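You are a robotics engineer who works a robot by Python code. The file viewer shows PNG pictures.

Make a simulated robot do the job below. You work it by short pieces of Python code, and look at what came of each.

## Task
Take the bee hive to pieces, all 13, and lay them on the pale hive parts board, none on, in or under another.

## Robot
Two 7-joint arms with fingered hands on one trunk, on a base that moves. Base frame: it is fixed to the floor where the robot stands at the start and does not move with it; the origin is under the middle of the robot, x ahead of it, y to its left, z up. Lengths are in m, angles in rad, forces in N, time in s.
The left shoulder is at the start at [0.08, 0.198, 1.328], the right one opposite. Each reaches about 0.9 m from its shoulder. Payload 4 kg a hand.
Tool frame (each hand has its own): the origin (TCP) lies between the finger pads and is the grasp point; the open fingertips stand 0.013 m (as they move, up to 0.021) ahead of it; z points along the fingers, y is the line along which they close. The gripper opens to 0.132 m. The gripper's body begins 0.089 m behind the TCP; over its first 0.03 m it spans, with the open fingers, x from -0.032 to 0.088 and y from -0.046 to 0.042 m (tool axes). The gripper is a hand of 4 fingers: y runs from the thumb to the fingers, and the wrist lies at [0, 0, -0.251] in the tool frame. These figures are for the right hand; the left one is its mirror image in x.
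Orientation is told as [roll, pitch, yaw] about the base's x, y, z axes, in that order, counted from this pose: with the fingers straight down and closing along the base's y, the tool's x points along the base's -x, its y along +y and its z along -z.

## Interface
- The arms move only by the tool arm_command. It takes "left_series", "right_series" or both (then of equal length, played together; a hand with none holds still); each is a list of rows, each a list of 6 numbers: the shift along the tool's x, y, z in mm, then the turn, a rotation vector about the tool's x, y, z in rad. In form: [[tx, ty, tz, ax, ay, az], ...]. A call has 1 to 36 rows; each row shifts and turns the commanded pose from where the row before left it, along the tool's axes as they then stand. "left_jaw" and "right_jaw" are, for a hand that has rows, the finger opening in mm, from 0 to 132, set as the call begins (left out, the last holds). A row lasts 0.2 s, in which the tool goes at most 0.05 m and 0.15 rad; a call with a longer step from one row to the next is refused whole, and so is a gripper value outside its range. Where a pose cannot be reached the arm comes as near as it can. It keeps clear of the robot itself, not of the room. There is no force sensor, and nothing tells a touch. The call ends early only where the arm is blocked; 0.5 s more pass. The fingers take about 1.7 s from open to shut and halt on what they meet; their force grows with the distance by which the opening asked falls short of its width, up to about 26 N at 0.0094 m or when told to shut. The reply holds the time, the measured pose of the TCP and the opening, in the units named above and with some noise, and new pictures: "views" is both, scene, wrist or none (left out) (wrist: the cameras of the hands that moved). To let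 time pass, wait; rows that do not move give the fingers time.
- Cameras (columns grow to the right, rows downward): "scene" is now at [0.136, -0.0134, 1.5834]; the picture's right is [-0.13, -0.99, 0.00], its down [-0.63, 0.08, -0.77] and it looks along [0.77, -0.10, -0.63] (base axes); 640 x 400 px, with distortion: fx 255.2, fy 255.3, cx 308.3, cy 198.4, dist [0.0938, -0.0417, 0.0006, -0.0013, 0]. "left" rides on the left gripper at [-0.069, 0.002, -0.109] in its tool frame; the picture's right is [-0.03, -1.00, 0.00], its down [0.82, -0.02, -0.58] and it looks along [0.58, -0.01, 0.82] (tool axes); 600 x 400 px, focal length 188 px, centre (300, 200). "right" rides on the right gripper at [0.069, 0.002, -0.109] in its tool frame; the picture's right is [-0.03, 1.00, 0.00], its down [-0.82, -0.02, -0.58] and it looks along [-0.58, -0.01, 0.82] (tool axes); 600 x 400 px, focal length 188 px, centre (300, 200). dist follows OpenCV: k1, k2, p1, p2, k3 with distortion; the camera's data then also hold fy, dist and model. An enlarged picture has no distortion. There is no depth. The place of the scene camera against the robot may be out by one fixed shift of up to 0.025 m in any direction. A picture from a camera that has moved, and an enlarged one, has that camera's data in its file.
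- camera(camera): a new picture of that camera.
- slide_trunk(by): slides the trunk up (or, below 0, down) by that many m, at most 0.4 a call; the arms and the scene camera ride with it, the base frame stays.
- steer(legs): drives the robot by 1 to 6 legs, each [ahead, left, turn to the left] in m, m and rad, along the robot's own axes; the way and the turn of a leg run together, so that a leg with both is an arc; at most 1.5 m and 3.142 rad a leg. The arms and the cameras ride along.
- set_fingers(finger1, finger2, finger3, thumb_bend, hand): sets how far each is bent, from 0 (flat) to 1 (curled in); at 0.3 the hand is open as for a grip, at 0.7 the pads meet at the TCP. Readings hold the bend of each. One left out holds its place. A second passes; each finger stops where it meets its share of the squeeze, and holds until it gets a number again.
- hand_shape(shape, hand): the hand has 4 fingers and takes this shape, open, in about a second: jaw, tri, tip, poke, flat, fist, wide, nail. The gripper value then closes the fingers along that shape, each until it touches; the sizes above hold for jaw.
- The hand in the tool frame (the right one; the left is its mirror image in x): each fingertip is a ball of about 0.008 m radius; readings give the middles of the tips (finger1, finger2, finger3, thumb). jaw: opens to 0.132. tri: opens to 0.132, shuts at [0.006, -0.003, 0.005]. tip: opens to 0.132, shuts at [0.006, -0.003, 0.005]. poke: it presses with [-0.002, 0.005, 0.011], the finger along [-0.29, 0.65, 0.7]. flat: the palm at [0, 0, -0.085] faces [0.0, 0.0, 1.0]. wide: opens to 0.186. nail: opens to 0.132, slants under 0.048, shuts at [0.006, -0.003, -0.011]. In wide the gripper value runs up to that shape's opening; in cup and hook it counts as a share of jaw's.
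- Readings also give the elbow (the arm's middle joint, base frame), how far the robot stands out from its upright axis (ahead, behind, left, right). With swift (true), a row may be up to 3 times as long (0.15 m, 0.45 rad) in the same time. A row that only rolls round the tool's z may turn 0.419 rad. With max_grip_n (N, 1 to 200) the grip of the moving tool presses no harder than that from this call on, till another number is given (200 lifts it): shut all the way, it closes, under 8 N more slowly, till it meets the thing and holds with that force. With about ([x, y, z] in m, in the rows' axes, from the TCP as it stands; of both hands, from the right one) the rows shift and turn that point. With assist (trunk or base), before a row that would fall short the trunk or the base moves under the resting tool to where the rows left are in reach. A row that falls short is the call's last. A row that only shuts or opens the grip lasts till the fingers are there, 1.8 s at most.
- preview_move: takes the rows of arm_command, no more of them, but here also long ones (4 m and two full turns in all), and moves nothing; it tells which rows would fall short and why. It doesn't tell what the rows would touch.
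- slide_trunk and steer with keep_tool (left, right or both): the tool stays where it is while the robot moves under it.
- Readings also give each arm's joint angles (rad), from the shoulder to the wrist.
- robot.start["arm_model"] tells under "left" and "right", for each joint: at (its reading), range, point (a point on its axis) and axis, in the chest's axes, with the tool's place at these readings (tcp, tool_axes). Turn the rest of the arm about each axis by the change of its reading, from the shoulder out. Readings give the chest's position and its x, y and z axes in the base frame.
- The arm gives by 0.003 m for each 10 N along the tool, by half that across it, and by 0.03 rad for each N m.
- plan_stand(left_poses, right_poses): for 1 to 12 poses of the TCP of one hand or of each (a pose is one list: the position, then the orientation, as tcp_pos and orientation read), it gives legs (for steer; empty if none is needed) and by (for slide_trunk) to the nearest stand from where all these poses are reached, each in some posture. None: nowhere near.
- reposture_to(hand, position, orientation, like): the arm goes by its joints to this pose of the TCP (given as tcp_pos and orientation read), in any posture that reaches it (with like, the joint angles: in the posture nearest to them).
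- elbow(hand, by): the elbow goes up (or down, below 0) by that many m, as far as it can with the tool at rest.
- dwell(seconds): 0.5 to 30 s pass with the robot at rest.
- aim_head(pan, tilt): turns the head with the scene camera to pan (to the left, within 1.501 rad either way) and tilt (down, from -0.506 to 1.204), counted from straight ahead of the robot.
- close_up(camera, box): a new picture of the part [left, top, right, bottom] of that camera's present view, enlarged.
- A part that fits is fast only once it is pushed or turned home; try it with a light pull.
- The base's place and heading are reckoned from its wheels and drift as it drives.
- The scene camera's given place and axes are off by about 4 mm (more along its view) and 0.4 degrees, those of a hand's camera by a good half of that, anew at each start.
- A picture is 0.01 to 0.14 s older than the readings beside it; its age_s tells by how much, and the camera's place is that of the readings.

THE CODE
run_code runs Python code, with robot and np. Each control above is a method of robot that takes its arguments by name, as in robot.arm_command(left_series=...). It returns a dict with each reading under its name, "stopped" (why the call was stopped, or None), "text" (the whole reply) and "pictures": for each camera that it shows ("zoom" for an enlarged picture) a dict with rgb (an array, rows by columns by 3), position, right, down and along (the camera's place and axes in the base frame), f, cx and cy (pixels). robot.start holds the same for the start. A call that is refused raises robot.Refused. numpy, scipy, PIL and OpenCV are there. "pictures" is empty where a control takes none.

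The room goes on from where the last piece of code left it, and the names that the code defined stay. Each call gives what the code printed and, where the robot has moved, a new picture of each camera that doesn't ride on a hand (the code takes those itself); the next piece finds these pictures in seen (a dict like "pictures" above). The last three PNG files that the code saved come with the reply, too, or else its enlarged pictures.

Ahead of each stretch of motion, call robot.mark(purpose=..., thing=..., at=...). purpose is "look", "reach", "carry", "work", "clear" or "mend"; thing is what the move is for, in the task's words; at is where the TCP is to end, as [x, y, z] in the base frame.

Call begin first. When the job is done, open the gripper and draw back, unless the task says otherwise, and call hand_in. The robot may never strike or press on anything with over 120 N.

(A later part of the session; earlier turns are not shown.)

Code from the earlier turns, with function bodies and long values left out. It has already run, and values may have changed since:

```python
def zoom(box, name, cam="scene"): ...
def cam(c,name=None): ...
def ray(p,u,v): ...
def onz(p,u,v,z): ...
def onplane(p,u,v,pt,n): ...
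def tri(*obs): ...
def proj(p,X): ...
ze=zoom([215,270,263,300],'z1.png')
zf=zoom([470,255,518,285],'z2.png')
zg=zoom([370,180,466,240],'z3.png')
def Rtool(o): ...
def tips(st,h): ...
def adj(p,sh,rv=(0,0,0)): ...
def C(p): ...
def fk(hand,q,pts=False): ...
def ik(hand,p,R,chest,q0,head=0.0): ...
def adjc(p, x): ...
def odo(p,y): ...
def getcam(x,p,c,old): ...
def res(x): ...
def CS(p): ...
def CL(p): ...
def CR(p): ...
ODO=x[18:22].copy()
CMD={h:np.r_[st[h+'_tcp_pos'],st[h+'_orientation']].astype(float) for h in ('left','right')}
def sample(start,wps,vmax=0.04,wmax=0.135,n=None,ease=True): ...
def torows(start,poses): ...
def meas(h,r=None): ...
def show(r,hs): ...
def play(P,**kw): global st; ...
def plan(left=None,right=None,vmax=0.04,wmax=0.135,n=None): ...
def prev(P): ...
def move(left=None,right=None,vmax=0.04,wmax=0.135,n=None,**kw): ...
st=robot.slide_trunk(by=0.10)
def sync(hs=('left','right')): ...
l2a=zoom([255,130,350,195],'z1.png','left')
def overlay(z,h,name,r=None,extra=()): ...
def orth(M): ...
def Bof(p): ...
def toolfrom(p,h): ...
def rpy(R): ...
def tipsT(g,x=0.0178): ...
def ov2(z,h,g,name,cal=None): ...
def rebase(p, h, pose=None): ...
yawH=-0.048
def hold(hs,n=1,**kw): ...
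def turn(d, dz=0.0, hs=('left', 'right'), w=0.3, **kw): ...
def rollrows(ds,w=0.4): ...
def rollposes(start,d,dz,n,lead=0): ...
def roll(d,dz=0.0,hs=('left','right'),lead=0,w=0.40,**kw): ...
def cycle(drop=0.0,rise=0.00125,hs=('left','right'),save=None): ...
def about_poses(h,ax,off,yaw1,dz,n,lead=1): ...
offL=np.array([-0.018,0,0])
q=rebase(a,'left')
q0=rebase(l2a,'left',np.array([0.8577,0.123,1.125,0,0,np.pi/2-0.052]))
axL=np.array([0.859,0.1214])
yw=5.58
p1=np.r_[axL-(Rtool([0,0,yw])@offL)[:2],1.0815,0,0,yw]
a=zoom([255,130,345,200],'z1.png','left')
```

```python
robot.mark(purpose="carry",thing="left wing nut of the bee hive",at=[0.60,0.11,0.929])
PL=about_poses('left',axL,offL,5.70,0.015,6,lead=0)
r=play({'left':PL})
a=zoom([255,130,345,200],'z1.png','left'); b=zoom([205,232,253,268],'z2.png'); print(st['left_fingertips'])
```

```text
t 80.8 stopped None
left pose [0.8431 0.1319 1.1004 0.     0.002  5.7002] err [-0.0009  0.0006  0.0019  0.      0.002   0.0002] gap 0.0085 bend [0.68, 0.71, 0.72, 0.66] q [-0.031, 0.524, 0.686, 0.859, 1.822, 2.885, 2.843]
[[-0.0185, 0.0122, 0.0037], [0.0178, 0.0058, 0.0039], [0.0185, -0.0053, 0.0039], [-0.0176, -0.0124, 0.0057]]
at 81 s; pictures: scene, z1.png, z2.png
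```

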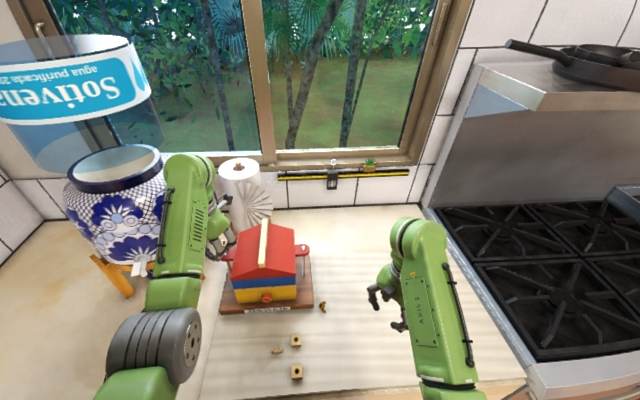

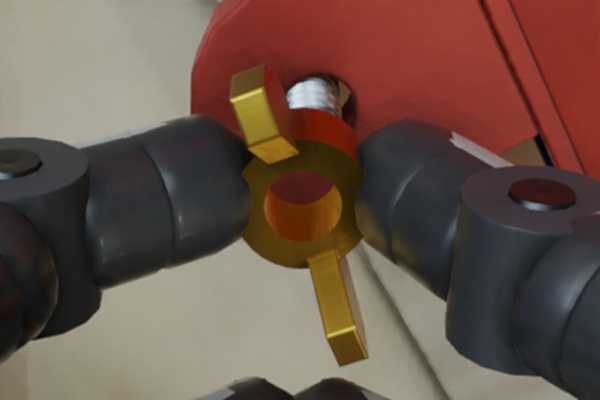

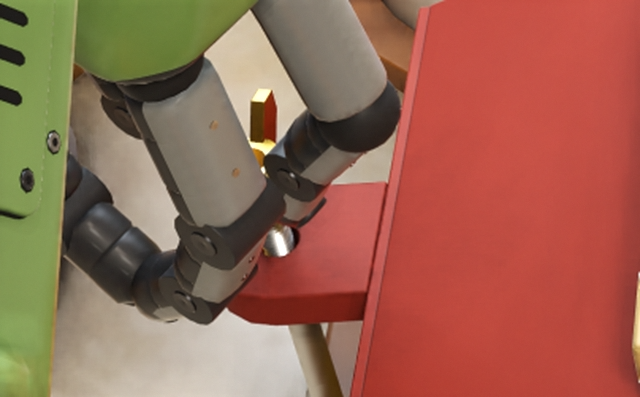

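```python
s3=zoom([225,210,335,320],'z1.png'); q=CS(s3); print({k:v for k,v in s3.items() if k!='rgb'})
s3b=zoom([300,290,348,320],'z2.png')
```

```text
{'position': array([ 0.3603, -0.0621,  1.6659]), 'right': array([-0.1251, -0.9921,  0.0001]), 'down': array([-0.6305,  0.0794, -0.7721]), 'along': array([ 0.766 , -0.0967, -0.6355]), 'f': 939.3, 'cx': 422.4, 'cy': -42.2, 'age_s': 0.026}
at 81 s; pictures: z1.png, z2.png
```

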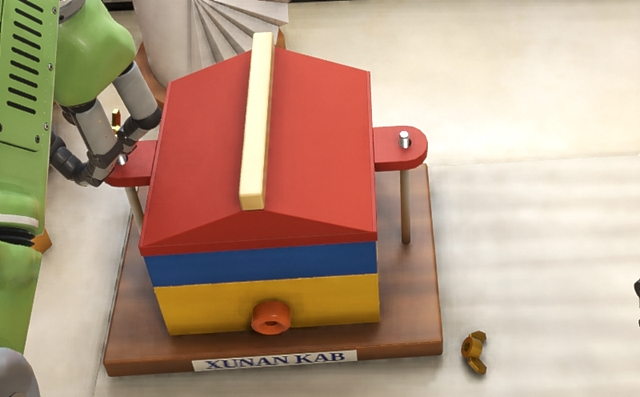

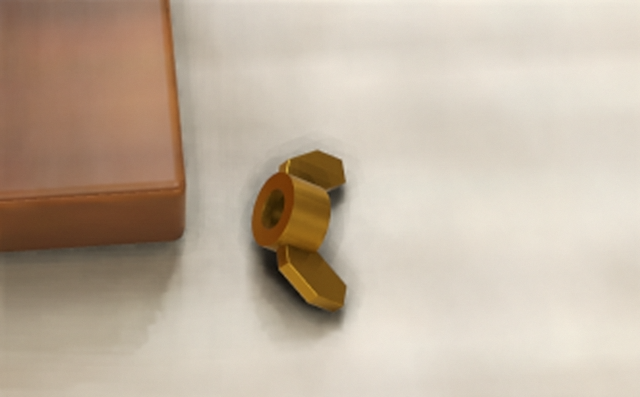

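```python
print('rodR',onz(q,404,134,1.0825))
for n,uv in dict(NL=(240,195),NR=(262,195),FL=(253,33),FR=(272,32)).items(): print('ridge',n,onz(q,*uv,1.119))
for n,uv in dict(NL=(140,247),NR=(375,234),FL=(170,82),FR=(370,71)).items(): print('eave',n,onz(q,*uv,1.0665))
print('nut',onz(CS(s3b),295,212,0.92),onz(CS(s3b),345,300,0.915),onz(CS(s3b),345,175,0.915))
HC=np.array([0.8525,0.0125])
yl=np.pi+yawH+0.8
pl=np.r_[np.array([0.602,0.125])-(Rtool([0,0,yl])@offL)[:2],0.925,0,0,yl]
P=plan(left=[[0.82,0.135,1.108,0,0,5.55],[0.72,0.13,1.06,0,0,4.9],[pl[0]+0.01,pl[1],0.965,0,0,yl+0.1],pl],
       right=[[0.72,-0.22,1.10,0,0,1.5],[0.79,-0.10,1.165,0,0,0.7],[0.84,-0.01,1.165,0,0,0.1],[*HC,1.15,0,0,yawH]],vmax=0.035)
print(len(P['left'])); r=prev(P)
```

```text
rodR [ 0.8453 -0.097   1.0825]
ridge NL [0.775  0.0225 1.119 ]
ridge NR [0.7732 0.0076 1.119 ]
ridge FL [0.9343 0.0169 1.119 ]
ridge FR [0.9337 0.0016 1.119 ]
eave NL [0.7781 0.0998 1.0665]
eave NR [ 0.7689 -0.0678  1.0665]
eave FL [0.9382 0.0926 1.0665]
eave FR [ 0.9308 -0.0764  1.0665]
nut [ 0.7522 -0.1417  0.92  ] [ 0.7336 -0.15    0.915 ] [ 0.7622 -0.1549  0.915 ]
17
every row is in reach
left fingertips at the last pose, as now bent (base frame): [[0.609, 0.117, 0.923], [0.631, 0.146, 0.923], [0.624, 0.154, 0.923], [0.593, 0.134, 0.922]]
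right fingertips at the last pose, as now bent (base frame): [[0.834, 0.04, 1.147], [0.87, 0.039, 1.147], [0.868, -0.013, 1.147], [0.831, -0.012, 1.147]]
at 81 s; pictures: scene
```

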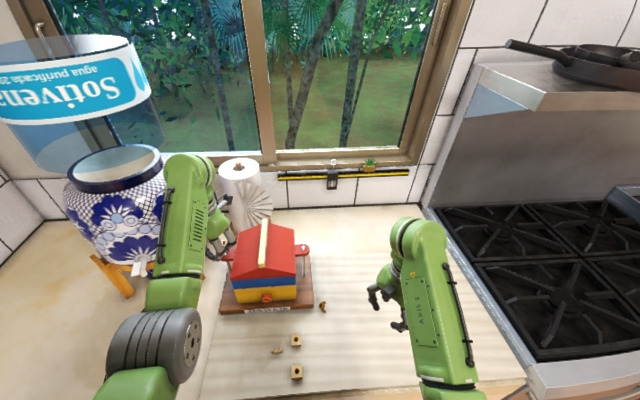

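```python
robot.mark(purpose="carry",thing="left wing nut of the bee hive",at=[float(v) for v in pl[:3]])
r=play(P,right_jaw=44)
a=zoom([235,115,365,215],'z1.png','left'); R4=cam('right','r.png'); print(st['left_fingertips'])
```

```text
t 85.4 stopped None
left pose [ 0.6147  0.1376  0.9274  0.002  -0.001   3.8932] err [-0.0004  0.0003  0.0024  0.002  -0.001  -0.0004] gap 0.0085 bend [0.68, 0.71, 0.72, 0.66] q [-0.037, -0.703, 1.206, 1.216, 2.41, 2.126, 1.628]
right pose [ 0.8502  0.0133  1.1517  0.001   0.     -0.049 ] err [-0.0023  0.0008  0.0017  0.001   0.     -0.001 ] gap 0.0443 bend [0.57, 0.57, 0.57, 0.57] q [-0.443, 0.93, 0.429, 0.579, 2.142, 2.519, 1.065]
[[-0.0185, 0.0122, 0.0037], [0.0178, 0.0058, 0.0039], [0.0185, -0.0053, 0.0039], [-0.0176, -0.0124, 0.0057]]
at 85 s; pictures: scene, z1.png, r.png
```

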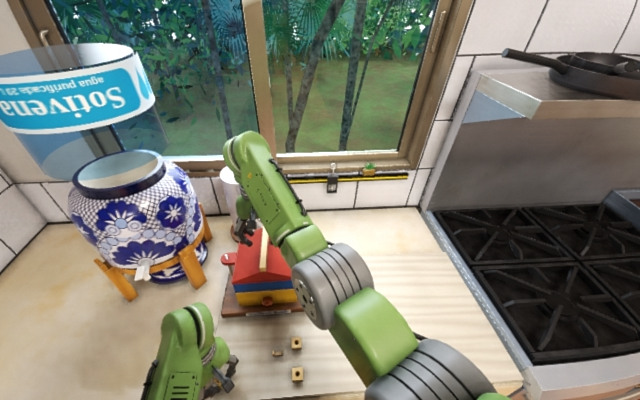

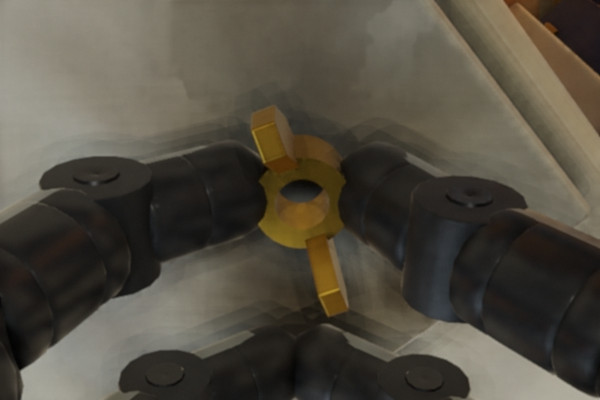

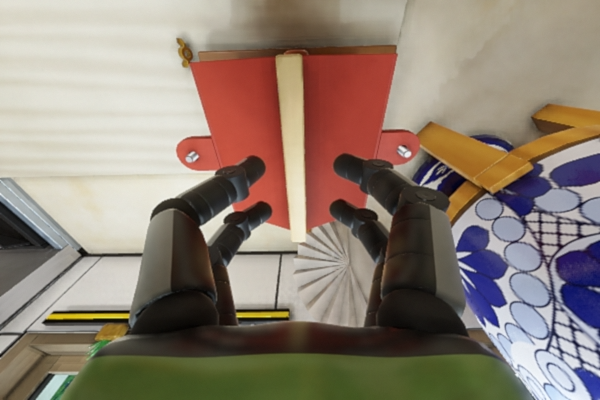

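```python
a=zoom([170,40,430,250],'z1.png','right'); q=rebase(a,'right')
print({k:v for k,v in a.items() if k!='rgb'})
q4=rebase(R4,'right')
print('rods',onz(q4,190.5,158.5,1.081),onz(q4,408,155,1.081))
for n,uv in dict(NR=(276,56),NL=(301,55),FR=(291,241),FL=(306,241)).items(): print(n,onz(q4,*uv,1.1175))
```

```text
{'position': array([0.7807, 0.0189, 1.2615]), 'right': array([ 0.0734,  0.9973, -0.0012]), 'down': array([ 0.814 , -0.0592,  0.5778]), 'along': array([ 0.5762, -0.0433, -0.8161]), 'f': 358.1, 'cx': 300.0, 'cy': 304.8, 'age_s': 0.043}
rods [ 0.8478 -0.0961  1.081 ] [0.8602 0.1184 1.081 ]
NR [0.7757 0.004  1.1175]
NL [0.7763 0.0188 1.1175]
FR [ 0.9336 -0.0033  1.1175]
FL [0.9348 0.0128 1.1175]
at 85 s; pictures: z1.png
```

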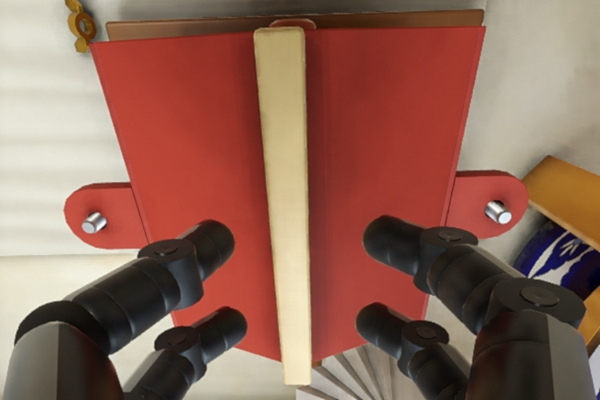

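```python
for zz in (1.079,1.081):
    A_,B_=onz(q,91,226,zz),onz(q,505,217,zz); print('rods',A_,B_,(A_+B_)/2,np.linalg.norm(A_-B_))
for zz in (1.115,1.1175):
    c=[onz(q,*uv,zz) for uv in ((254,31),(304,30),(285,384),(310,384))]; print(np.array(c),np.mean(c,0))
```

```text
rods [ 0.8486 -0.0977  1.079 ] [0.8599 0.1189 1.079 ] [0.8543 0.0106 1.079 ] 0.21682321726713477
rods [ 0.8479 -0.0964  1.081 ] [0.8591 0.1177 1.081 ] [0.8535 0.0107 1.081 ] 0.21439277966561257
[[ 0.7757  0.0037  1.115 ]
 [ 0.7766  0.0195  1.115 ]
 [ 0.9373 -0.0025  1.115 ]
 [ 0.9384  0.0119  1.115 ]] [0.857  0.0081 1.115 ]
[[ 0.7758  0.0039  1.1175]
 [ 0.7767  0.0194  1.1175]
 [ 0.9346 -0.0021  1.1175]
 [ 0.9356  0.012   1.1175]] [0.8557 0.0083 1.1175]
at 85 s; pictures: none, as the robot has not moved
```

```python
robot.mark(purpose="reach",thing="roof of the bee hive",at=[0.855,0.009,1.114])
HC=np.array([0.855,0.009])
r=move(left=[CMD['left']+np.array([0,0,-0.0015,0,0,0])],right=[[*HC,1.112,0,0,yawH]],vmax=0.016,right_jaw=36)
PL=[CMD['left'].copy()]*2+list(sample(CMD['left'],[CMD['left']+np.array([0,0,0.04,0,0,0]),[0.61,0.17,1.04,0,0,3.5]],vmax=0.035))
r=play({'left':PL,'right':[CMD['right'].copy()]},left_jaw=36,right_jaw=0,max_grip_n=200)
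a=zoom([170,40,430,250],'z1.png','right'); L4=cam('left','l.png'); print(st['right_fingertips'])
```

```text
t 86.6 stopped None
left pose [ 0.6133  0.1381  0.9278  0.002  -0.001   3.8952] err [-0.0018  0.0008  0.0043  0.002  -0.001   0.0016] gap 0.0085 bend [0.68, 0.71, 0.72, 0.66] q [-0.037, -0.703, 1.203, 1.216, 2.412, 2.122, 1.63]
right pose [ 0.8529  0.0107  1.1144 -0.001   0.     -0.049 ] err [-0.0021  0.0017  0.0024 -0.001   0.     -0.001 ] gap 0.0363 bend [0.59, 0.6, 0.59, 0.59] q [-0.436, 0.913, 0.337, 0.637, 2.222, 2.412, 1.138]
t 90.1 stopped None
left pose [ 0.6085  0.1694  1.0427  0.003  -0.004   3.4992] err [-0.0015 -0.0006  0.0027  0.003  -0.004  -0.0008] gap 0.0368 bend [0.59, 0.59, 0.59, 0.59] q [0.066, -0.881, 1.607, 1.213, 2.142, 2.522, 0.86]
right pose [ 0.8518  0.0108  1.1163  0.004  -0.004  -0.049 ] err [-0.0032  0.0018  0.0043  0.004  -0.004  -0.001 ] gap 0.0093 bend [0.68, 0.68, 0.67, 0.66] q [-0.436, 0.911, 0.346, 0.641, 2.22, 2.417, 1.133]
[[0.0171, 0.0117, 0.0047], [-0.0184, 0.0119, 0.006], [-0.0181, -0.0144, 0.0068], [0.0195, -0.0133, 0.0046]]
at 90 s; pictures: scene, z1.png, l.png
```

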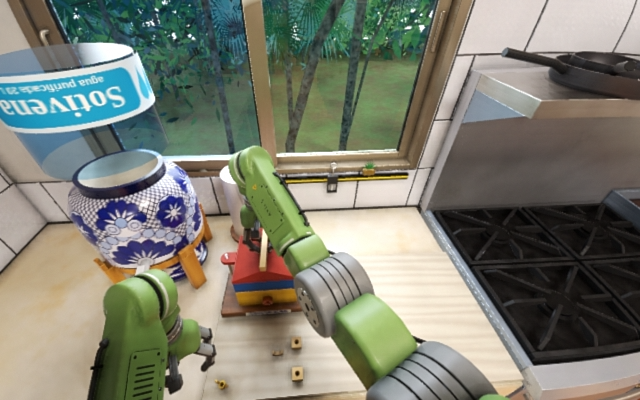

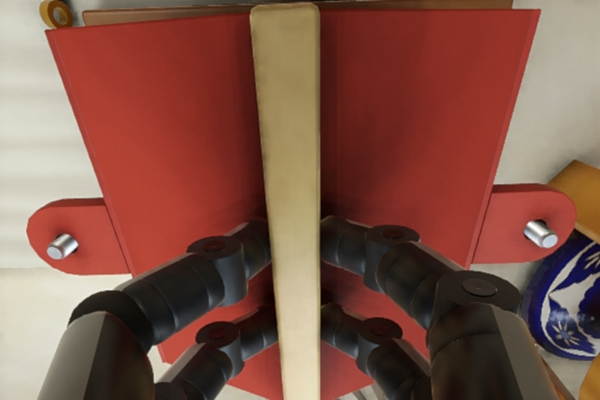

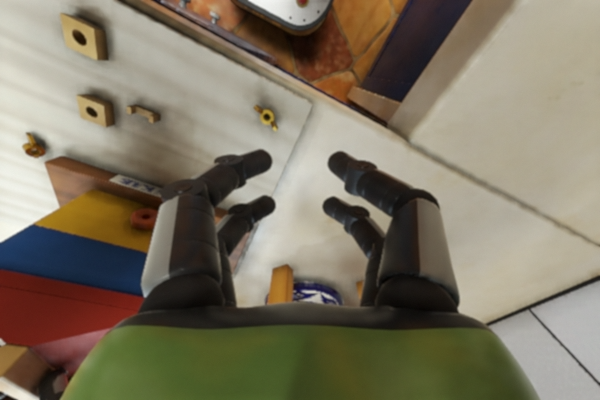

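```python
robot.mark(purpose="carry",thing="roof of the bee hive",at=[0.825,-0.472,0.978])
PR=[CMD['right']+np.array([0,0,dz,0,0,0]) for dz in (0.003,0.009,0.017,0.027,0.039,0.051,0.06)]
r=play({'right':PR})
a=zoom([170,40,430,250],'z1.png','right'); b=zoom([205,215,325,320],'z2.png'); L4=cam('left','l.png'); print(st['right_fingertips'])
```

```text
t 92.1 stopped None
right pose [ 0.8533  0.0108  1.1742  0.      0.002  -0.05  ] err [-0.0017  0.0018  0.0022  0.      0.002  -0.002 ] gap 0.0089 bend [0.68, 0.68, 0.67, 0.66] q [-0.436, 0.967, 0.461, 0.538, 2.096, 2.576, 1.012]
[[0.0171, 0.0117, 0.0047], [-0.0184, 0.0119, 0.006], [-0.0174, -0.0136, 0.0058], [0.0195, -0.0133, 0.0046]]
at 92 s; pictures: scene, z1.png, z2.png, l.png
```

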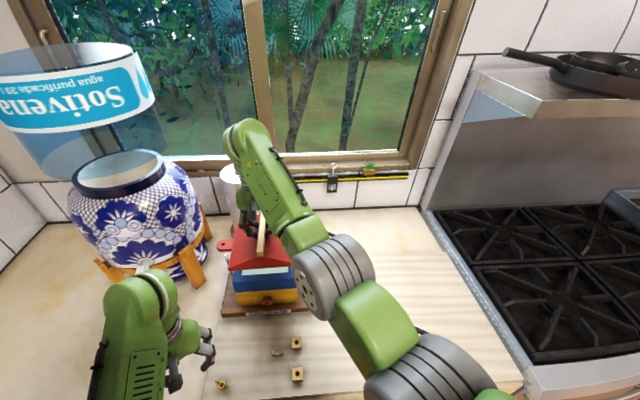

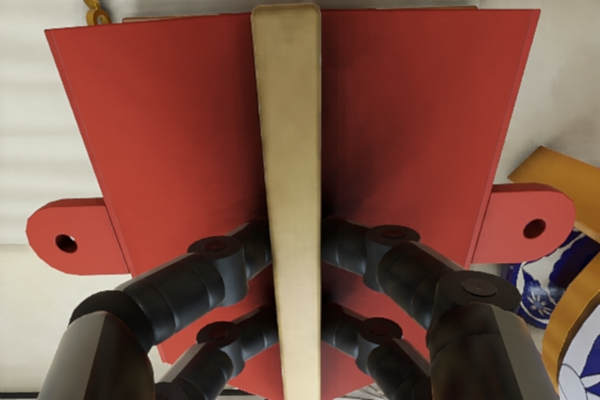

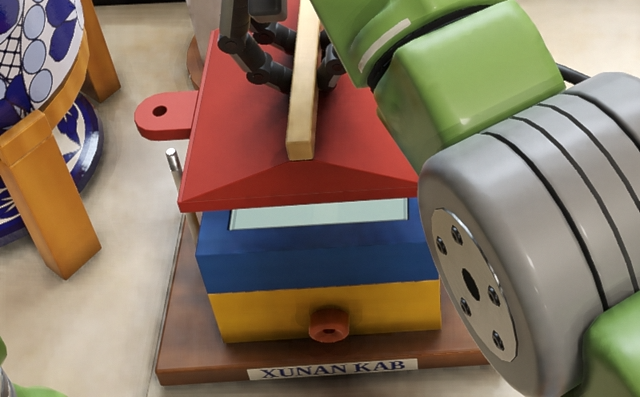

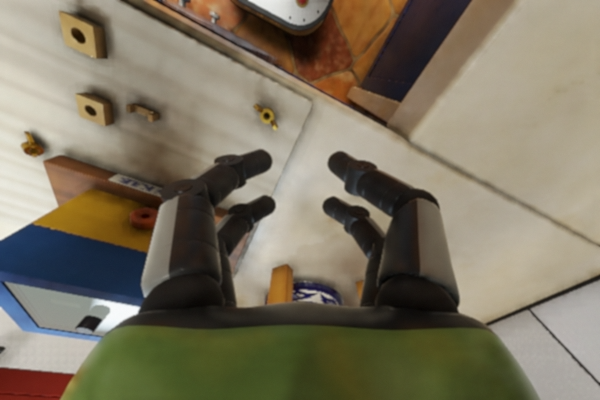

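```python
l4=zoom([0,255,210,400],'z1.png','left'); q=rebase(l4,'left')
print({k:v for k,v in l4.items() if k!='rgb'})
for P_ in ([0.854,0.012,1.05],[0.854,0.012,1.07],[0.854,0.012,1.09],[0.778,0.1,1.113],[0.769,-0.068,1.113]): print(P_,proj(q,P_))
```

```text
{'position': array([0.5447, 0.1452, 1.1525]), 'right': array([-0.3766,  0.9264,  0.0011]), 'down': array([0.7588, 0.3078, 0.5739]), 'along': array([ 0.5314,  0.2171, -0.8189]), 'f': 518.7, 'cx': 827.6, 'cy': -151.7, 'age_s': 0.043}
[0.854, 0.012, 1.05] [263.9826 168.9763]
[0.854, 0.012, 1.07] [218.7033 224.3746]
[0.854, 0.012, 1.09] [165.4839 289.4875]
[0.778, 0.1, 1.113] [374.6197 348.4915]
[0.769, -0.068, 1.113] [-560.8134  259.5707]
at 92 s; pictures: z1.png
```

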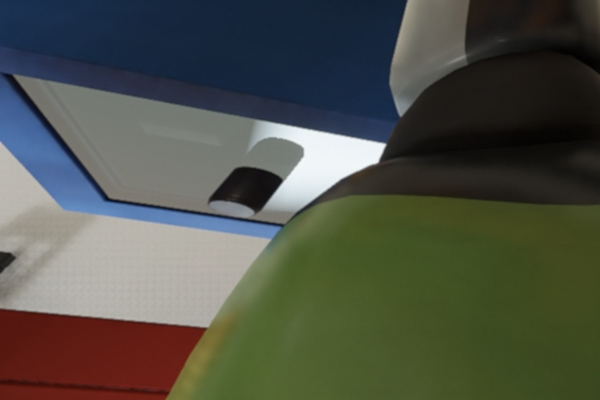

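```python
ZB=0.9135
print('FR old',onz(odo(CS(zg),ODO),435,79,ZB),'NR old',onz(odo(CS(zf),ODO),359,247,ZB),'NL',onz(odo(CS(ze),ODO),172,243,ZB))
a=zoom([400,230,480,280],'z1.png'); b=zoom([490,350,570,400],'z2.png')
```

```text
FR old [ 0.9172 -0.6228  0.9135] NR old [ 0.5305 -0.6034  0.9135] NL [0.5685 0.1705 0.9135]
at 92 s; pictures: z1.png, z2.png
```

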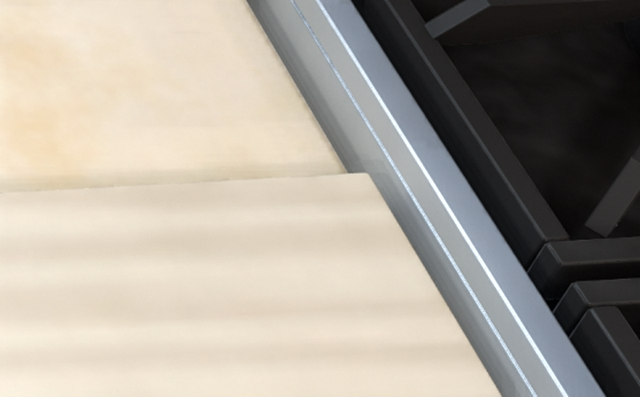

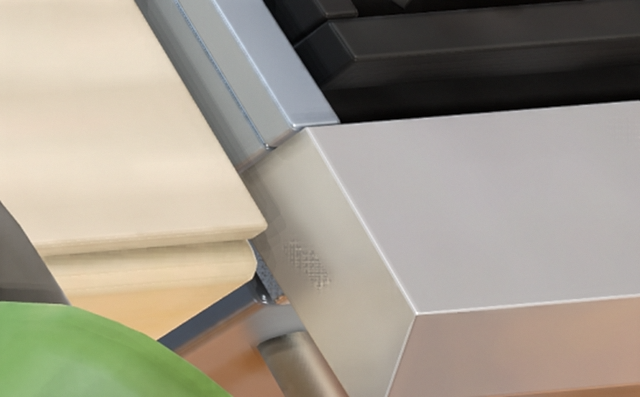

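```python
print('FR',onz(CS(a),368,173,ZB),'NR',onz(CS(b),267,228,ZB))
B0=np.array([0.569,0.1707]); exb=np.array([np.cos(yawH),np.sin(yawH)]); evb=np.array([exb[1],-exb[0]])
def uv2xy(u,v): return B0+u*exb+v*evb
def xy2uv(p): d=np.array(p[:2])-B0; return np.array([d@exb,d@evb])
print(xy2uv(onz(CS(a),368,173,ZB)),xy2uv(onz(CS(b),267,228,ZB)))
pr=uv2xy(0.295,0.632); print(pr)
P=plan(right=[[0.855,-0.10,1.172,0,0,yawH],[0.85,-0.30,1.13,0,0,yawH],[pr[0]+0.002,pr[1]+0.02,1.03,0,0,yawH],[*pr,0.982,0,0,yawH]],vmax=0.035)
r=prev(P)
if 'fall short' not in r['text']:
    r=play(P); a=zoom([170,40,430,250],'z1.png','right'); b=zoom([205,215,325,320],'z2.png')
```

```text
FR [ 0.9184 -0.6235  0.9135] NR [ 0.5312 -0.6032  0.9135]
[0.3871 0.7766] [-0.0007  0.7748]
[ 0.8333 -0.4747]
every row is in reach
right fingertips at the last pose, as now bent (base frame): [[0.815, -0.461, 0.979], [0.851, -0.463, 0.978], [0.85, -0.488, 0.979], [0.813, -0.486, 0.979]]
t 96.7 stopped None
right pose [ 0.8335 -0.4747  0.9829  0.002   0.002  -0.05  ] err [ 0.0002  0.      0.0009  0.002   0.002  -0.002 ] gap 0.009 bend [0.68, 0.68, 0.67, 0.66] q [0.407, 0.649, 0.468, 0.501, 2.494, 1.976, 0.564]
at 97 s; pictures: scene, z1.png, z2.png
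```

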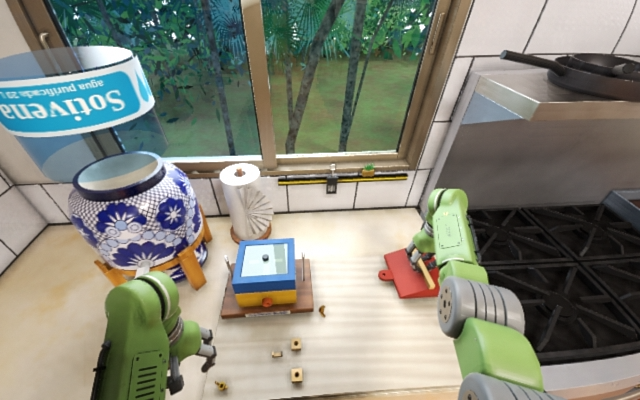

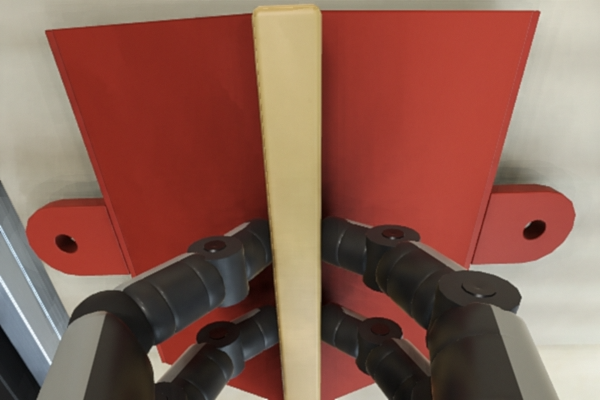

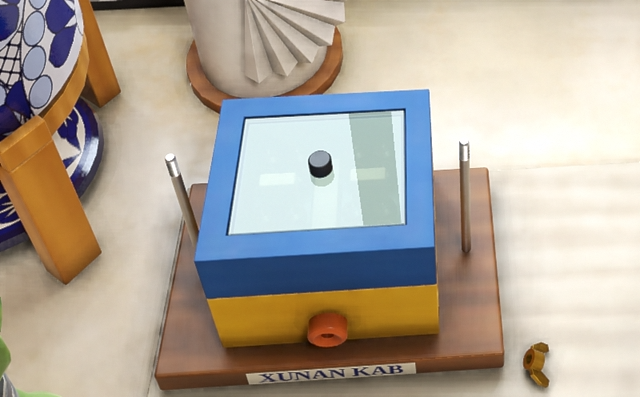

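```python
r=play({'right':[CMD['right']+np.array([0,0,dz,0,0,0]) for dz in (-0.005,-0.0085,-0.010)]})
a=zoom([170,40,430,250],'z1.png','right'); s5=zoom([228,232,304,292],'z2.png'); c=zoom([372,240,452,305],'z3.png'); print({k:v for k,v in s5.items() if k!='rgb'})
```

```text
t 98.2 stopped None
right pose [ 0.832  -0.4742  0.974   0.      0.002  -0.05  ] err [-0.0013  0.0005  0.002   0.      0.002  -0.002 ] gap 0.009 bend [0.68, 0.68, 0.67, 0.66] q [0.407, 0.658, 0.438, 0.501, 2.51, 1.946, 0.579]
{'position': array([ 0.3605, -0.0633,  1.6883]), 'right': array([-0.1251, -0.9921, -0.0006]), 'down': array([-0.6306,  0.08  , -0.772 ]), 'along': array([ 0.766 , -0.0962, -0.6356]), 'f': 1710.9, 'cx': 600.1, 'cy': -223.0, 'age_s': 0.025}
at 98 s; pictures: scene, z1.png, z2.png, z3.png
```

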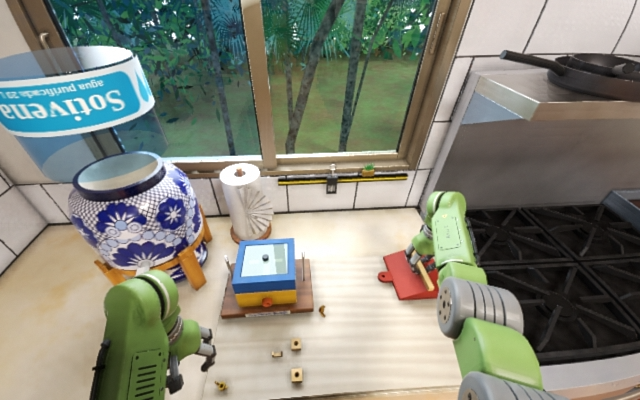

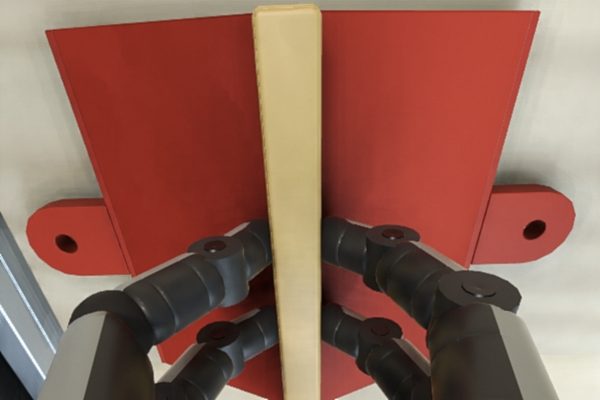

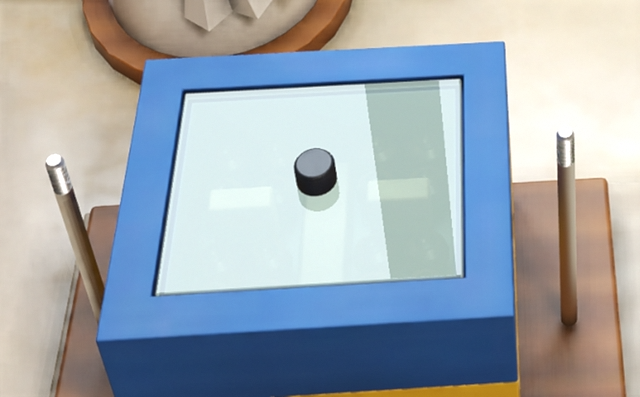

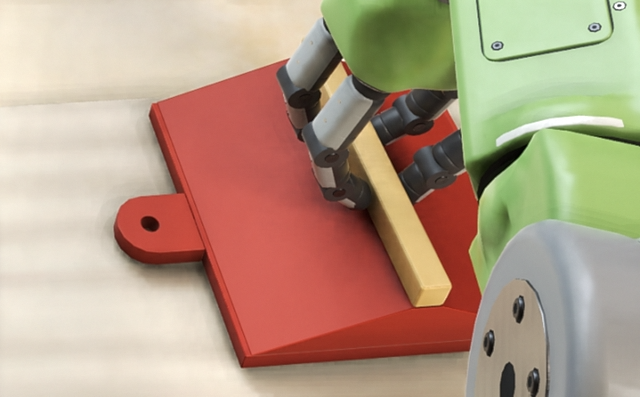

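```python
q=CS(s5)
def hv(p): d=np.array(p[:2])-HC0; return np.array([d@exb,-(d@evb)])
HC0=np.array([0.852,0.0128])
for zz in (1.052,1.054):
    print(zz,[ (n,hv(onz(q,*uv,zz))) for n,uv in dict(FL=(146,61),FR=(504,42),NR=(515,316),NL=(97,342),pFL=(181,90),pFR=(464,75),pNR=(465,277),pNL=(152,296)).items()])
print('rods',onz(q,55,160,1.0825),onz(q,565,134,1.0825))
print('knob top',tri((q,315,162),(rebase(l4,'left'),232,208)), onz(q,315,162,1.066), 'dia',np.linalg.norm(onz(q,295,162,1.066)-onz(q,335,161,1.066)))
print('knob foot',onplane(q,316,195,[0.852-0.008,0.0128,0],[1,0,0]))
```

```text
1.052 [('FL', array([0.0798, 0.0864])), ('FR', array([ 0.0796, -0.0843])), ('NR', array([-0.0711, -0.0848])), ('NL', array([-0.071 ,  0.0862])), ('pFL', array([0.0606, 0.0676])), ('pFR', array([ 0.0603, -0.0648])), ('pNR', array([-0.0508, -0.0643])), ('pNL', array([-0.0508,  0.0666]))]
1.054 [('FL', array([0.078 , 0.0858])), ('FR', array([ 0.0778, -0.0843])), ('NR', array([-0.0724, -0.0848])), ('NL', array([-0.0723,  0.0856])), ('pFL', array([0.0589, 0.0671])), ('pFR', array([ 0.0586, -0.0649])), ('pNR', array([-0.0522, -0.0644])), ('pNL', array([-0.0521,  0.0661]))]
rods [0.8563 0.1218 1.0825] [ 0.8442 -0.0966  1.0825]
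knob top (array([0.8554, 0.0123, 1.0646]), [0.001, 0.001]) [0.8551 0.013  1.066 ] dia 0.01754264415058978
knob foot [0.844  0.0134 1.0573]
at 98 s; pictures: none, as the robot has not moved
```

```python
offF=np.array([-0.018,0,0])   # right hand: the pair far from its camera
def tcp_for(xy,yaw,off): return np.array(xy)-(Rtool([0,0,yaw])@off)[:2]
robot.mark(purpose="clear",thing="roof of the bee hive",at=[0.833,-0.47,1.02])
kn=np.array([0.8572,0.0102]); t=tcp_for(kn,yawH,offF)
c0=CMD['right'].copy()
PR=[c0]*2+list(sample(c0,[c0+[0,0,0.04,0,0,0],[0.83,-0.33,1.10,0,0,yawH],[0.832,-0.11,1.13,0,0,yawH],[*t,1.10,0,0,yawH]],vmax=0.042))
robot.mark(purpose="reach",thing="pane of the bee hive",at=[float(t[0]),float(t[1]),1.10])
r=play({'right':PR},right_jaw=42)
r5=zoom([215,95,385,235],'z1.png','right'); R5=cam('right','r.png'); c=zoom([372,240,472,310],'z3.png')
```

```text
t 103.3 stopped None
right pose [ 0.8366  0.0141  1.1021 -0.002   0.002  -0.05  ] err [-0.0026  0.003   0.0021 -0.002   0.002  -0.002 ] gap 0.0424 bend [0.57, 0.57, 0.57, 0.57] q [-0.452, 0.799, 0.464, 0.609, 2.241, 2.384, 1.173]
at 103 s; pictures: scene, z1.png, r.png, z3.png
```

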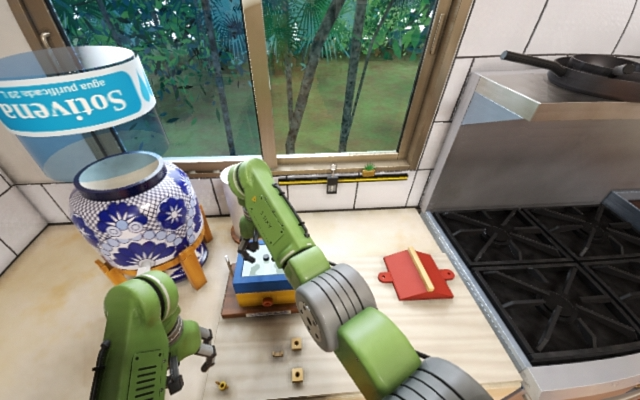

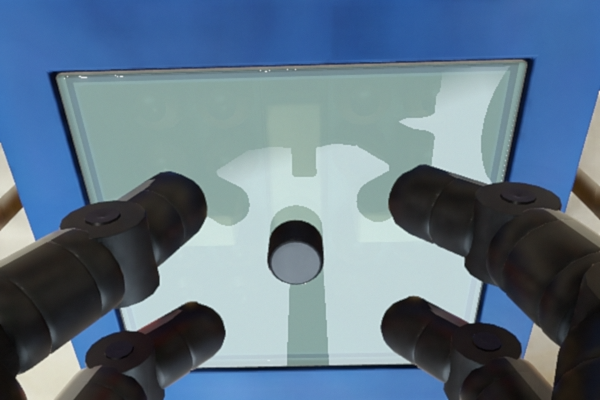

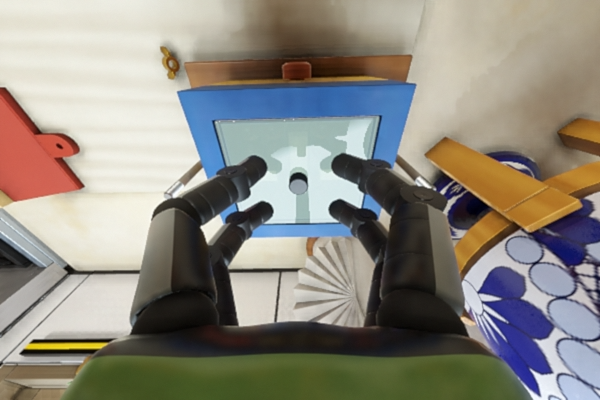

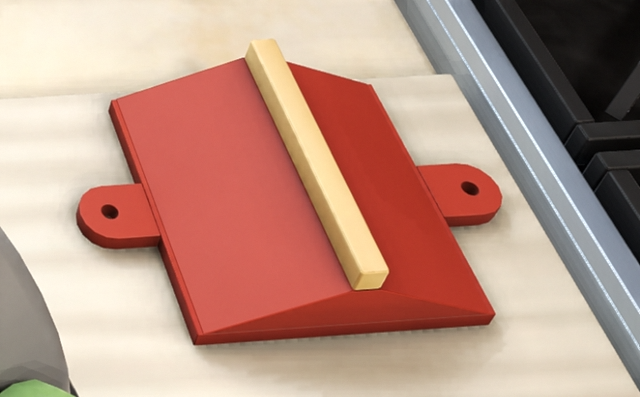

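```python
q=rebase(r5,'right'); q5=rebase(R5,'right')
for zz in (1.047,1.049,1.051,1.053):
    print(zz,'recess',np.linalg.norm(onz(q,50,72,zz)-onz(q,532,58,zz)),'box',np.linalg.norm(onz(q5,178,91,zz)-onz(q5,416.5,84,zz)),'mid',(onz(q,50,72,zz)+onz(q,532,58,zz))/2)
for zz in (1.060,1.062,1.064): print(zz,onz(q,296,261,zz),np.linalg.norm(onz(q,270,261,zz)-onz(q,322,261,zz)))
for zz in (1.046,1.048,1.050): print('foot',zz,onz(q,297,220,zz))
```

```text
1.047 recess 0.13466270326592591 box 0.17521640375353367 mid [0.8014 0.011  1.047 ]
1.049 recess 0.13298385993054634 box 0.17303197640611964 mid [0.801 0.011 1.049]
1.051 recess 0.1313050165951668 box 0.17084754905870556 mid [0.8006 0.0111 1.051 ]
1.053 recess 0.12962617325978723 box 0.1686631217112915 mid [0.8002 0.0111 1.053 ]
1.06 [0.8573 0.0084 1.06  ] 0.01660044567300792
1.062 [0.8561 0.0086 1.062 ] 0.01637523761095123
1.064 [0.8549 0.0087 1.064 ] 0.016150029548894544
foot 1.046 [0.8498 0.0093 1.046 ]
foot 1.048 [0.8488 0.0094 1.048 ]
foot 1.05 [0.8478 0.0095 1.05  ]
at 103 s; pictures: none, as the robot has not moved
```

```python
kn=np.array([0.8561,0.0087]); t=tcp_for(kn,yawH,offF)
robot.mark(purpose="reach",thing="pane of the bee hive",at=[float(t[0]),float(t[1]),1.064])
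r=move(right=[[*t,1.064,0,0,yawH]],vmax=0.015,right_jaw=30)
r=hold(['right'],3,right_jaw=0,max_grip_n=20)
a=zoom([245,150,355,235],'z1.png','right'); print(st['right_fingertips'])
```

```text
t 104.5 stopped None
right pose [ 0.8375  0.0128  1.0715  0.001  -0.003  -0.049 ] err [-0.0006  0.0032  0.0075  0.001  -0.003  -0.001 ] gap 0.0295 bend [0.62, 0.62, 0.61, 0.61] q [-0.45, 0.792, 0.382, 0.642, 2.309, 2.283, 1.239]
t 105.6 stopped None
right pose [ 0.8378  0.0124  1.0718 -0.001  -0.004  -0.049 ] err [-0.0003  0.0028  0.0078 -0.001  -0.004  -0.001 ] gap 0.0093 bend [0.68, 0.65, 0.66, 0.68] q [-0.45, 0.794, 0.382, 0.642, 2.307, 2.283, 1.239]
[[0.0175, 0.0117, 0.0059], [-0.0177, 0.0162, 0.0048], [-0.0176, -0.0153, 0.0049], [0.0195, -0.0109, 0.0052]]
at 106 s; pictures: scene, z1.png
```

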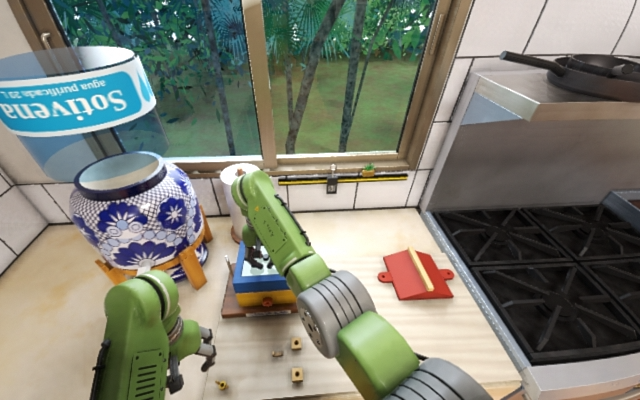

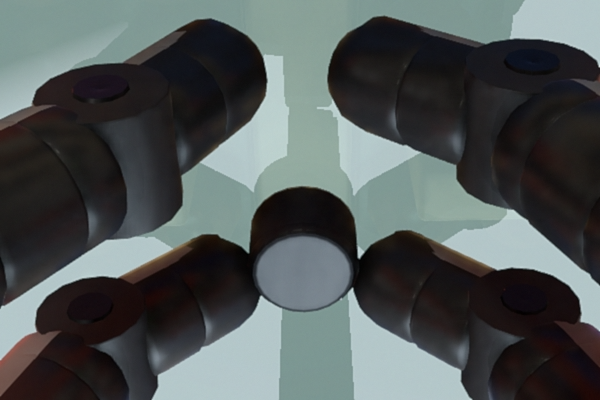

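```python
pose=CMD['right'].copy(); q=rebase(a,'right',pose); R_=Rtool(pose[3:])
def tool_on(q,pose,u,v,zt): 
    P_=onplane(q,u,v,pose[:3]+Rtool(pose[3:])@[0,0,zt],Rtool(pose[3:])[:,2]); return Rtool(pose[3:]).T@(P_-pose[:3])
for zt in (-0.002,0.001,0.004,0.007): print('top',zt,tool_on(q,pose,304,272,zt),np.linalg.norm(tool_on(q,pose,253,270,zt)-tool_on(q,pose,356,270,zt)))
for zt in (0.013,0.016,0.019): print('foot',zt,tool_on(q,pose,303,187,zt))
R6=cam('right','r.png'); b=zoom([160,60,440,260],'z2.png','right'); print(toolfrom(R6,'right')[0],toolfrom(R5,'right')[0], st['chest position'])
```

```text
top -0.002 [-0.0106  0.0003 -0.002 ] 0.015431722116073588
top 0.001 [-0.0129  0.0003  0.001 ] 0.01587085856718694
top 0.004 [-0.0152  0.0002  0.004 ] 0.01630999501830033
top 0.007 [-0.0175  0.0002  0.007 ] 0.016749131469413692
foot 0.013 [-0.005   0.0003  0.013 ]
foot 0.016 [-0.0068  0.0003  0.016 ]
foot 0.019 [-0.0087  0.0003  0.019 ]
[0.8375 0.0118 1.072 ] [0.838  0.0127 1.1023] [0.223, -0.0488, 1.4327]
at 106 s; pictures: r.png, z2.png
```

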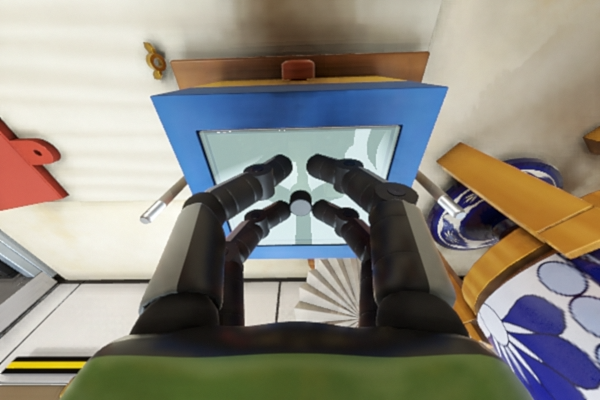

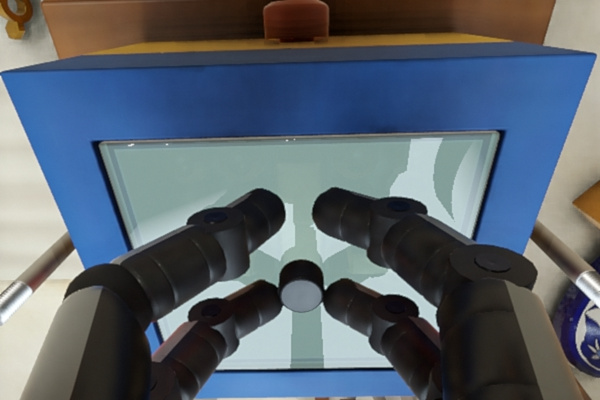

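```python
q=rebase(b,'right',pose)
for zt in (0.011,0.014,0.017,0.020,0.023):
    A_,B_=tool_on(q,pose,1,72,zt),tool_on(q,pose,595,54,zt); A2,B2=tool_on(q,pose,92,141,zt),tool_on(q,pose,506,129,zt)
    print(zt,'box',round(np.linalg.norm(A_-B_),4),'recess',round(np.linalg.norm(A2-B2),4),(A2+B2)/2)
print(st['text'])
```

```text
0.011 box 0.1628 recess 0.1255 [0.0407 0.0003 0.011 ]
0.014 box 0.1669 recess 0.1286 [0.0399 0.0002 0.014 ]
0.017 box 0.171 recess 0.1318 [0.0392 0.0002 0.017 ]
0.02 box 0.1751 recess 0.135 [0.0384 0.0001 0.02  ]
0.023 box 0.1793 recess 0.1382 [0.0377 0.0001 0.023 ]
time_s: 105.6
left_tcp_pos: [0.6094, 0.1693, 1.0452]
left_orientation: [0.001, -0.005, -2.785]
left_finger_gap: 0.0368
left_shape: jaw
left_bend: [0.59, 0.59, 0.59, 0.59]
left_fingertips: [[-0.0179, 0.0273, 0.0046], [0.018, 0.0258, 0.0054], [0.0177, -0.0254, 0.0047], [-0.0176, -0.0258, 0.005]]
left_joint angles: [0.066, -0.85, 1.557, 1.243, 2.121, 2.548, 0.841]
left_elbow: [0.3104, 0.1504, 1.2199]
right_tcp_pos: [0.8378, 0.0124, 1.0718]
right_orientation: [-0.001, -0.004, -0.049]
right_finger_gap: 0.0093
right_shape: jaw
right_bend: [0.68, 0.65, 0.66, 0.68]
right_fingertips: [[0.0175, 0.0117, 0.0059], [-0.0177, 0.0162, 0.0048], [-0.0176, -0.0153, 0.0049], [0.0195, -0.0109, 0.0052]]
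right_joint angles: [-0.45, 0.794, 0.382, 0.642, 2.307, 2.283, 1.239]
right_elbow: [0.5625, -0.1213, 1.285]
right joints allow a turn about the tool's z of: [1.745, -4.363]
trunk travel left (down, up): [-0.842, -0.003]
robot x, y, heading: [0.2217, -0.0488, -0.001]
stands out: [0.67, 0.275, 0.287, 0.288]
chest position: [0.223, -0.0488, 1.4327]
chest axes: [[1.0, 0.0004, -0.0011], [-0.0004, 1.0, -0.0004], [0.0011, 0.0004, 1.0]]
head pan, tilt: [-0.126, 0.686]
at 106 s; pictures: none, as the robot has not moved
```

```python
r=play({'right':[CMD['right']+np.array([-0.001,0,0.0045,0,0,0])]*3},right_jaw=0)
a=zoom([245,150,355,235],'z1.png','right'); print(st['right_fingertips'])
```

```text
t 107.5 stopped None
right pose [ 0.8366  0.0111  1.0707  0.001   0.     -0.048 ] err [-0.0005  0.0015  0.0022  0.001   0.      0.    ] gap 0.0027 bend [0.71, 0.67, 0.68, 0.71] q [-0.449, 0.77, 0.405, 0.653, 2.297, 2.304, 1.223]
[[0.0182, 0.0062, 0.0036], [-0.0175, 0.0145, 0.0033], [-0.0188, -0.0116, 0.0041], [0.0194, -0.004, 0.0042]]
at 108 s; pictures: scene, z1.png
```

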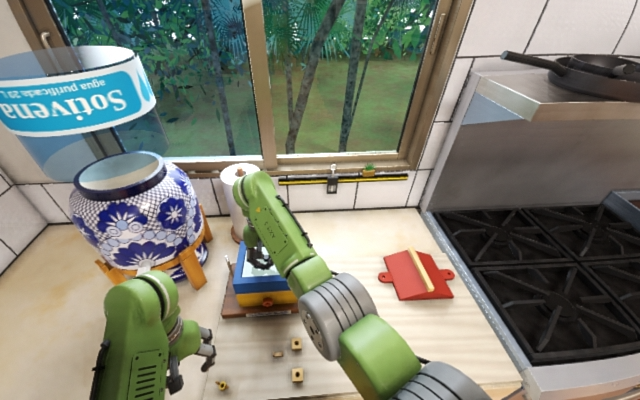

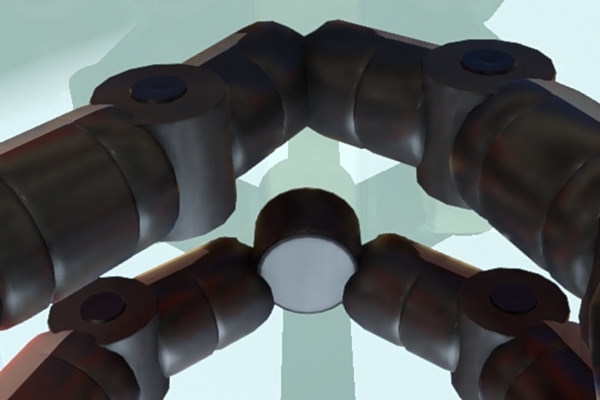

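```python
robot.mark(purpose="carry",thing="pane of the bee hive",at=[0.83,-0.25,0.94])
r=play({'right':[CMD['right']+np.array([0,0,dz,0,0,0]) for dz in (0.002,0.005,0.009,0.013,0.016)]})
a=zoom([245,150,355,235],'z1.png','right'); b=zoom([160,60,440,260],'z2.png','right'); print(st['right_fingertips'])
```

```text
t 108.9 stopped None
right pose [ 0.8364  0.0118  1.0864  0.001   0.     -0.048 ] err [-0.0007  0.0022  0.0019  0.001   0.      0.    ] gap 0.003 bend [0.71, 0.67, 0.68, 0.71] q [-0.447, 0.771, 0.443, 0.642, 2.262, 2.356, 1.189]
[[0.0182, 0.0062, 0.0036], [-0.0175, 0.0145, 0.0033], [-0.0188, -0.0116, 0.0041], [0.0194, -0.004, 0.0042]]
at 109 s; pictures: scene, z1.png, z2.png
```

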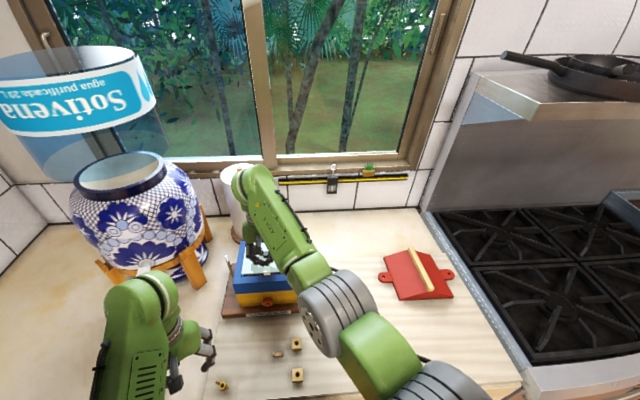

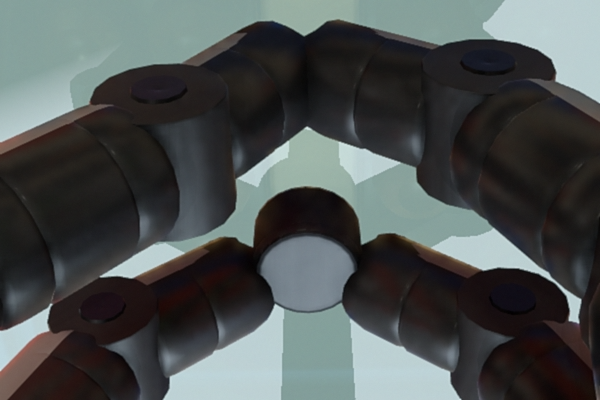

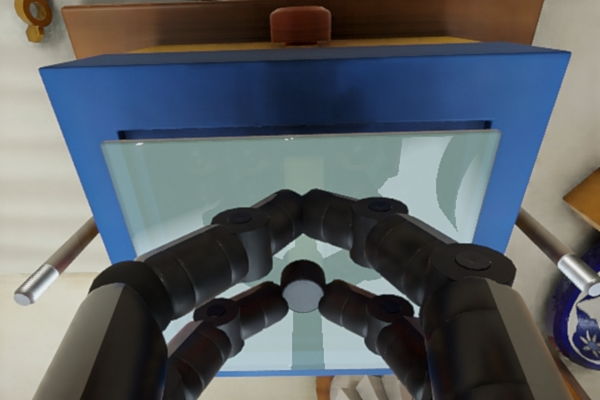

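```python
pp=uv2xy(0.305,0.408); t=tcp_for(pp,yawH,offF)
robot.mark(purpose="carry",thing="pane of the bee hive",at=[float(t[0]),float(t[1]),0.933])
c0=CMD['right'].copy()
P=plan(right=[[c0[0],c0[1]-0.012,1.118,0,0,yawH],[c0[0],-0.12,1.122,0,0,yawH],[t[0],-0.215,1.09,0,0,yawH],[t[0],t[1],1.0,0,0,yawH],[*t,0.945,0,0,yawH]],vmax=0.03)
P['right']=list(P['right'])+[np.r_[t,0.939,0,0,yawH],np.r_[t,0.9355,0,0,yawH]]
r=play(P)
a=zoom([160,60,440,260],'z1.png','right'); s6=zoom([228,232,304,292],'z2.png'); print(st['right_fingertips'])
```

```text
t 113.1 stopped None
right pose [ 0.8341 -0.2497  0.9387  0.001   0.     -0.048 ] err [-0.002   0.0009  0.0032  0.001   0.      0.    ] gap 0.003 bend [0.71, 0.67, 0.68, 0.71] q [0.009, 0.435, 0.454, 0.759, 2.47, 2.019, 0.939]
[[0.0182, 0.0062, 0.0036], [-0.0183, 0.0136, 0.0043], [-0.0188, -0.0116, 0.0041], [0.0194, -0.004, 0.0042]]
at 113 s; pictures: scene, z1.png, z2.png
```

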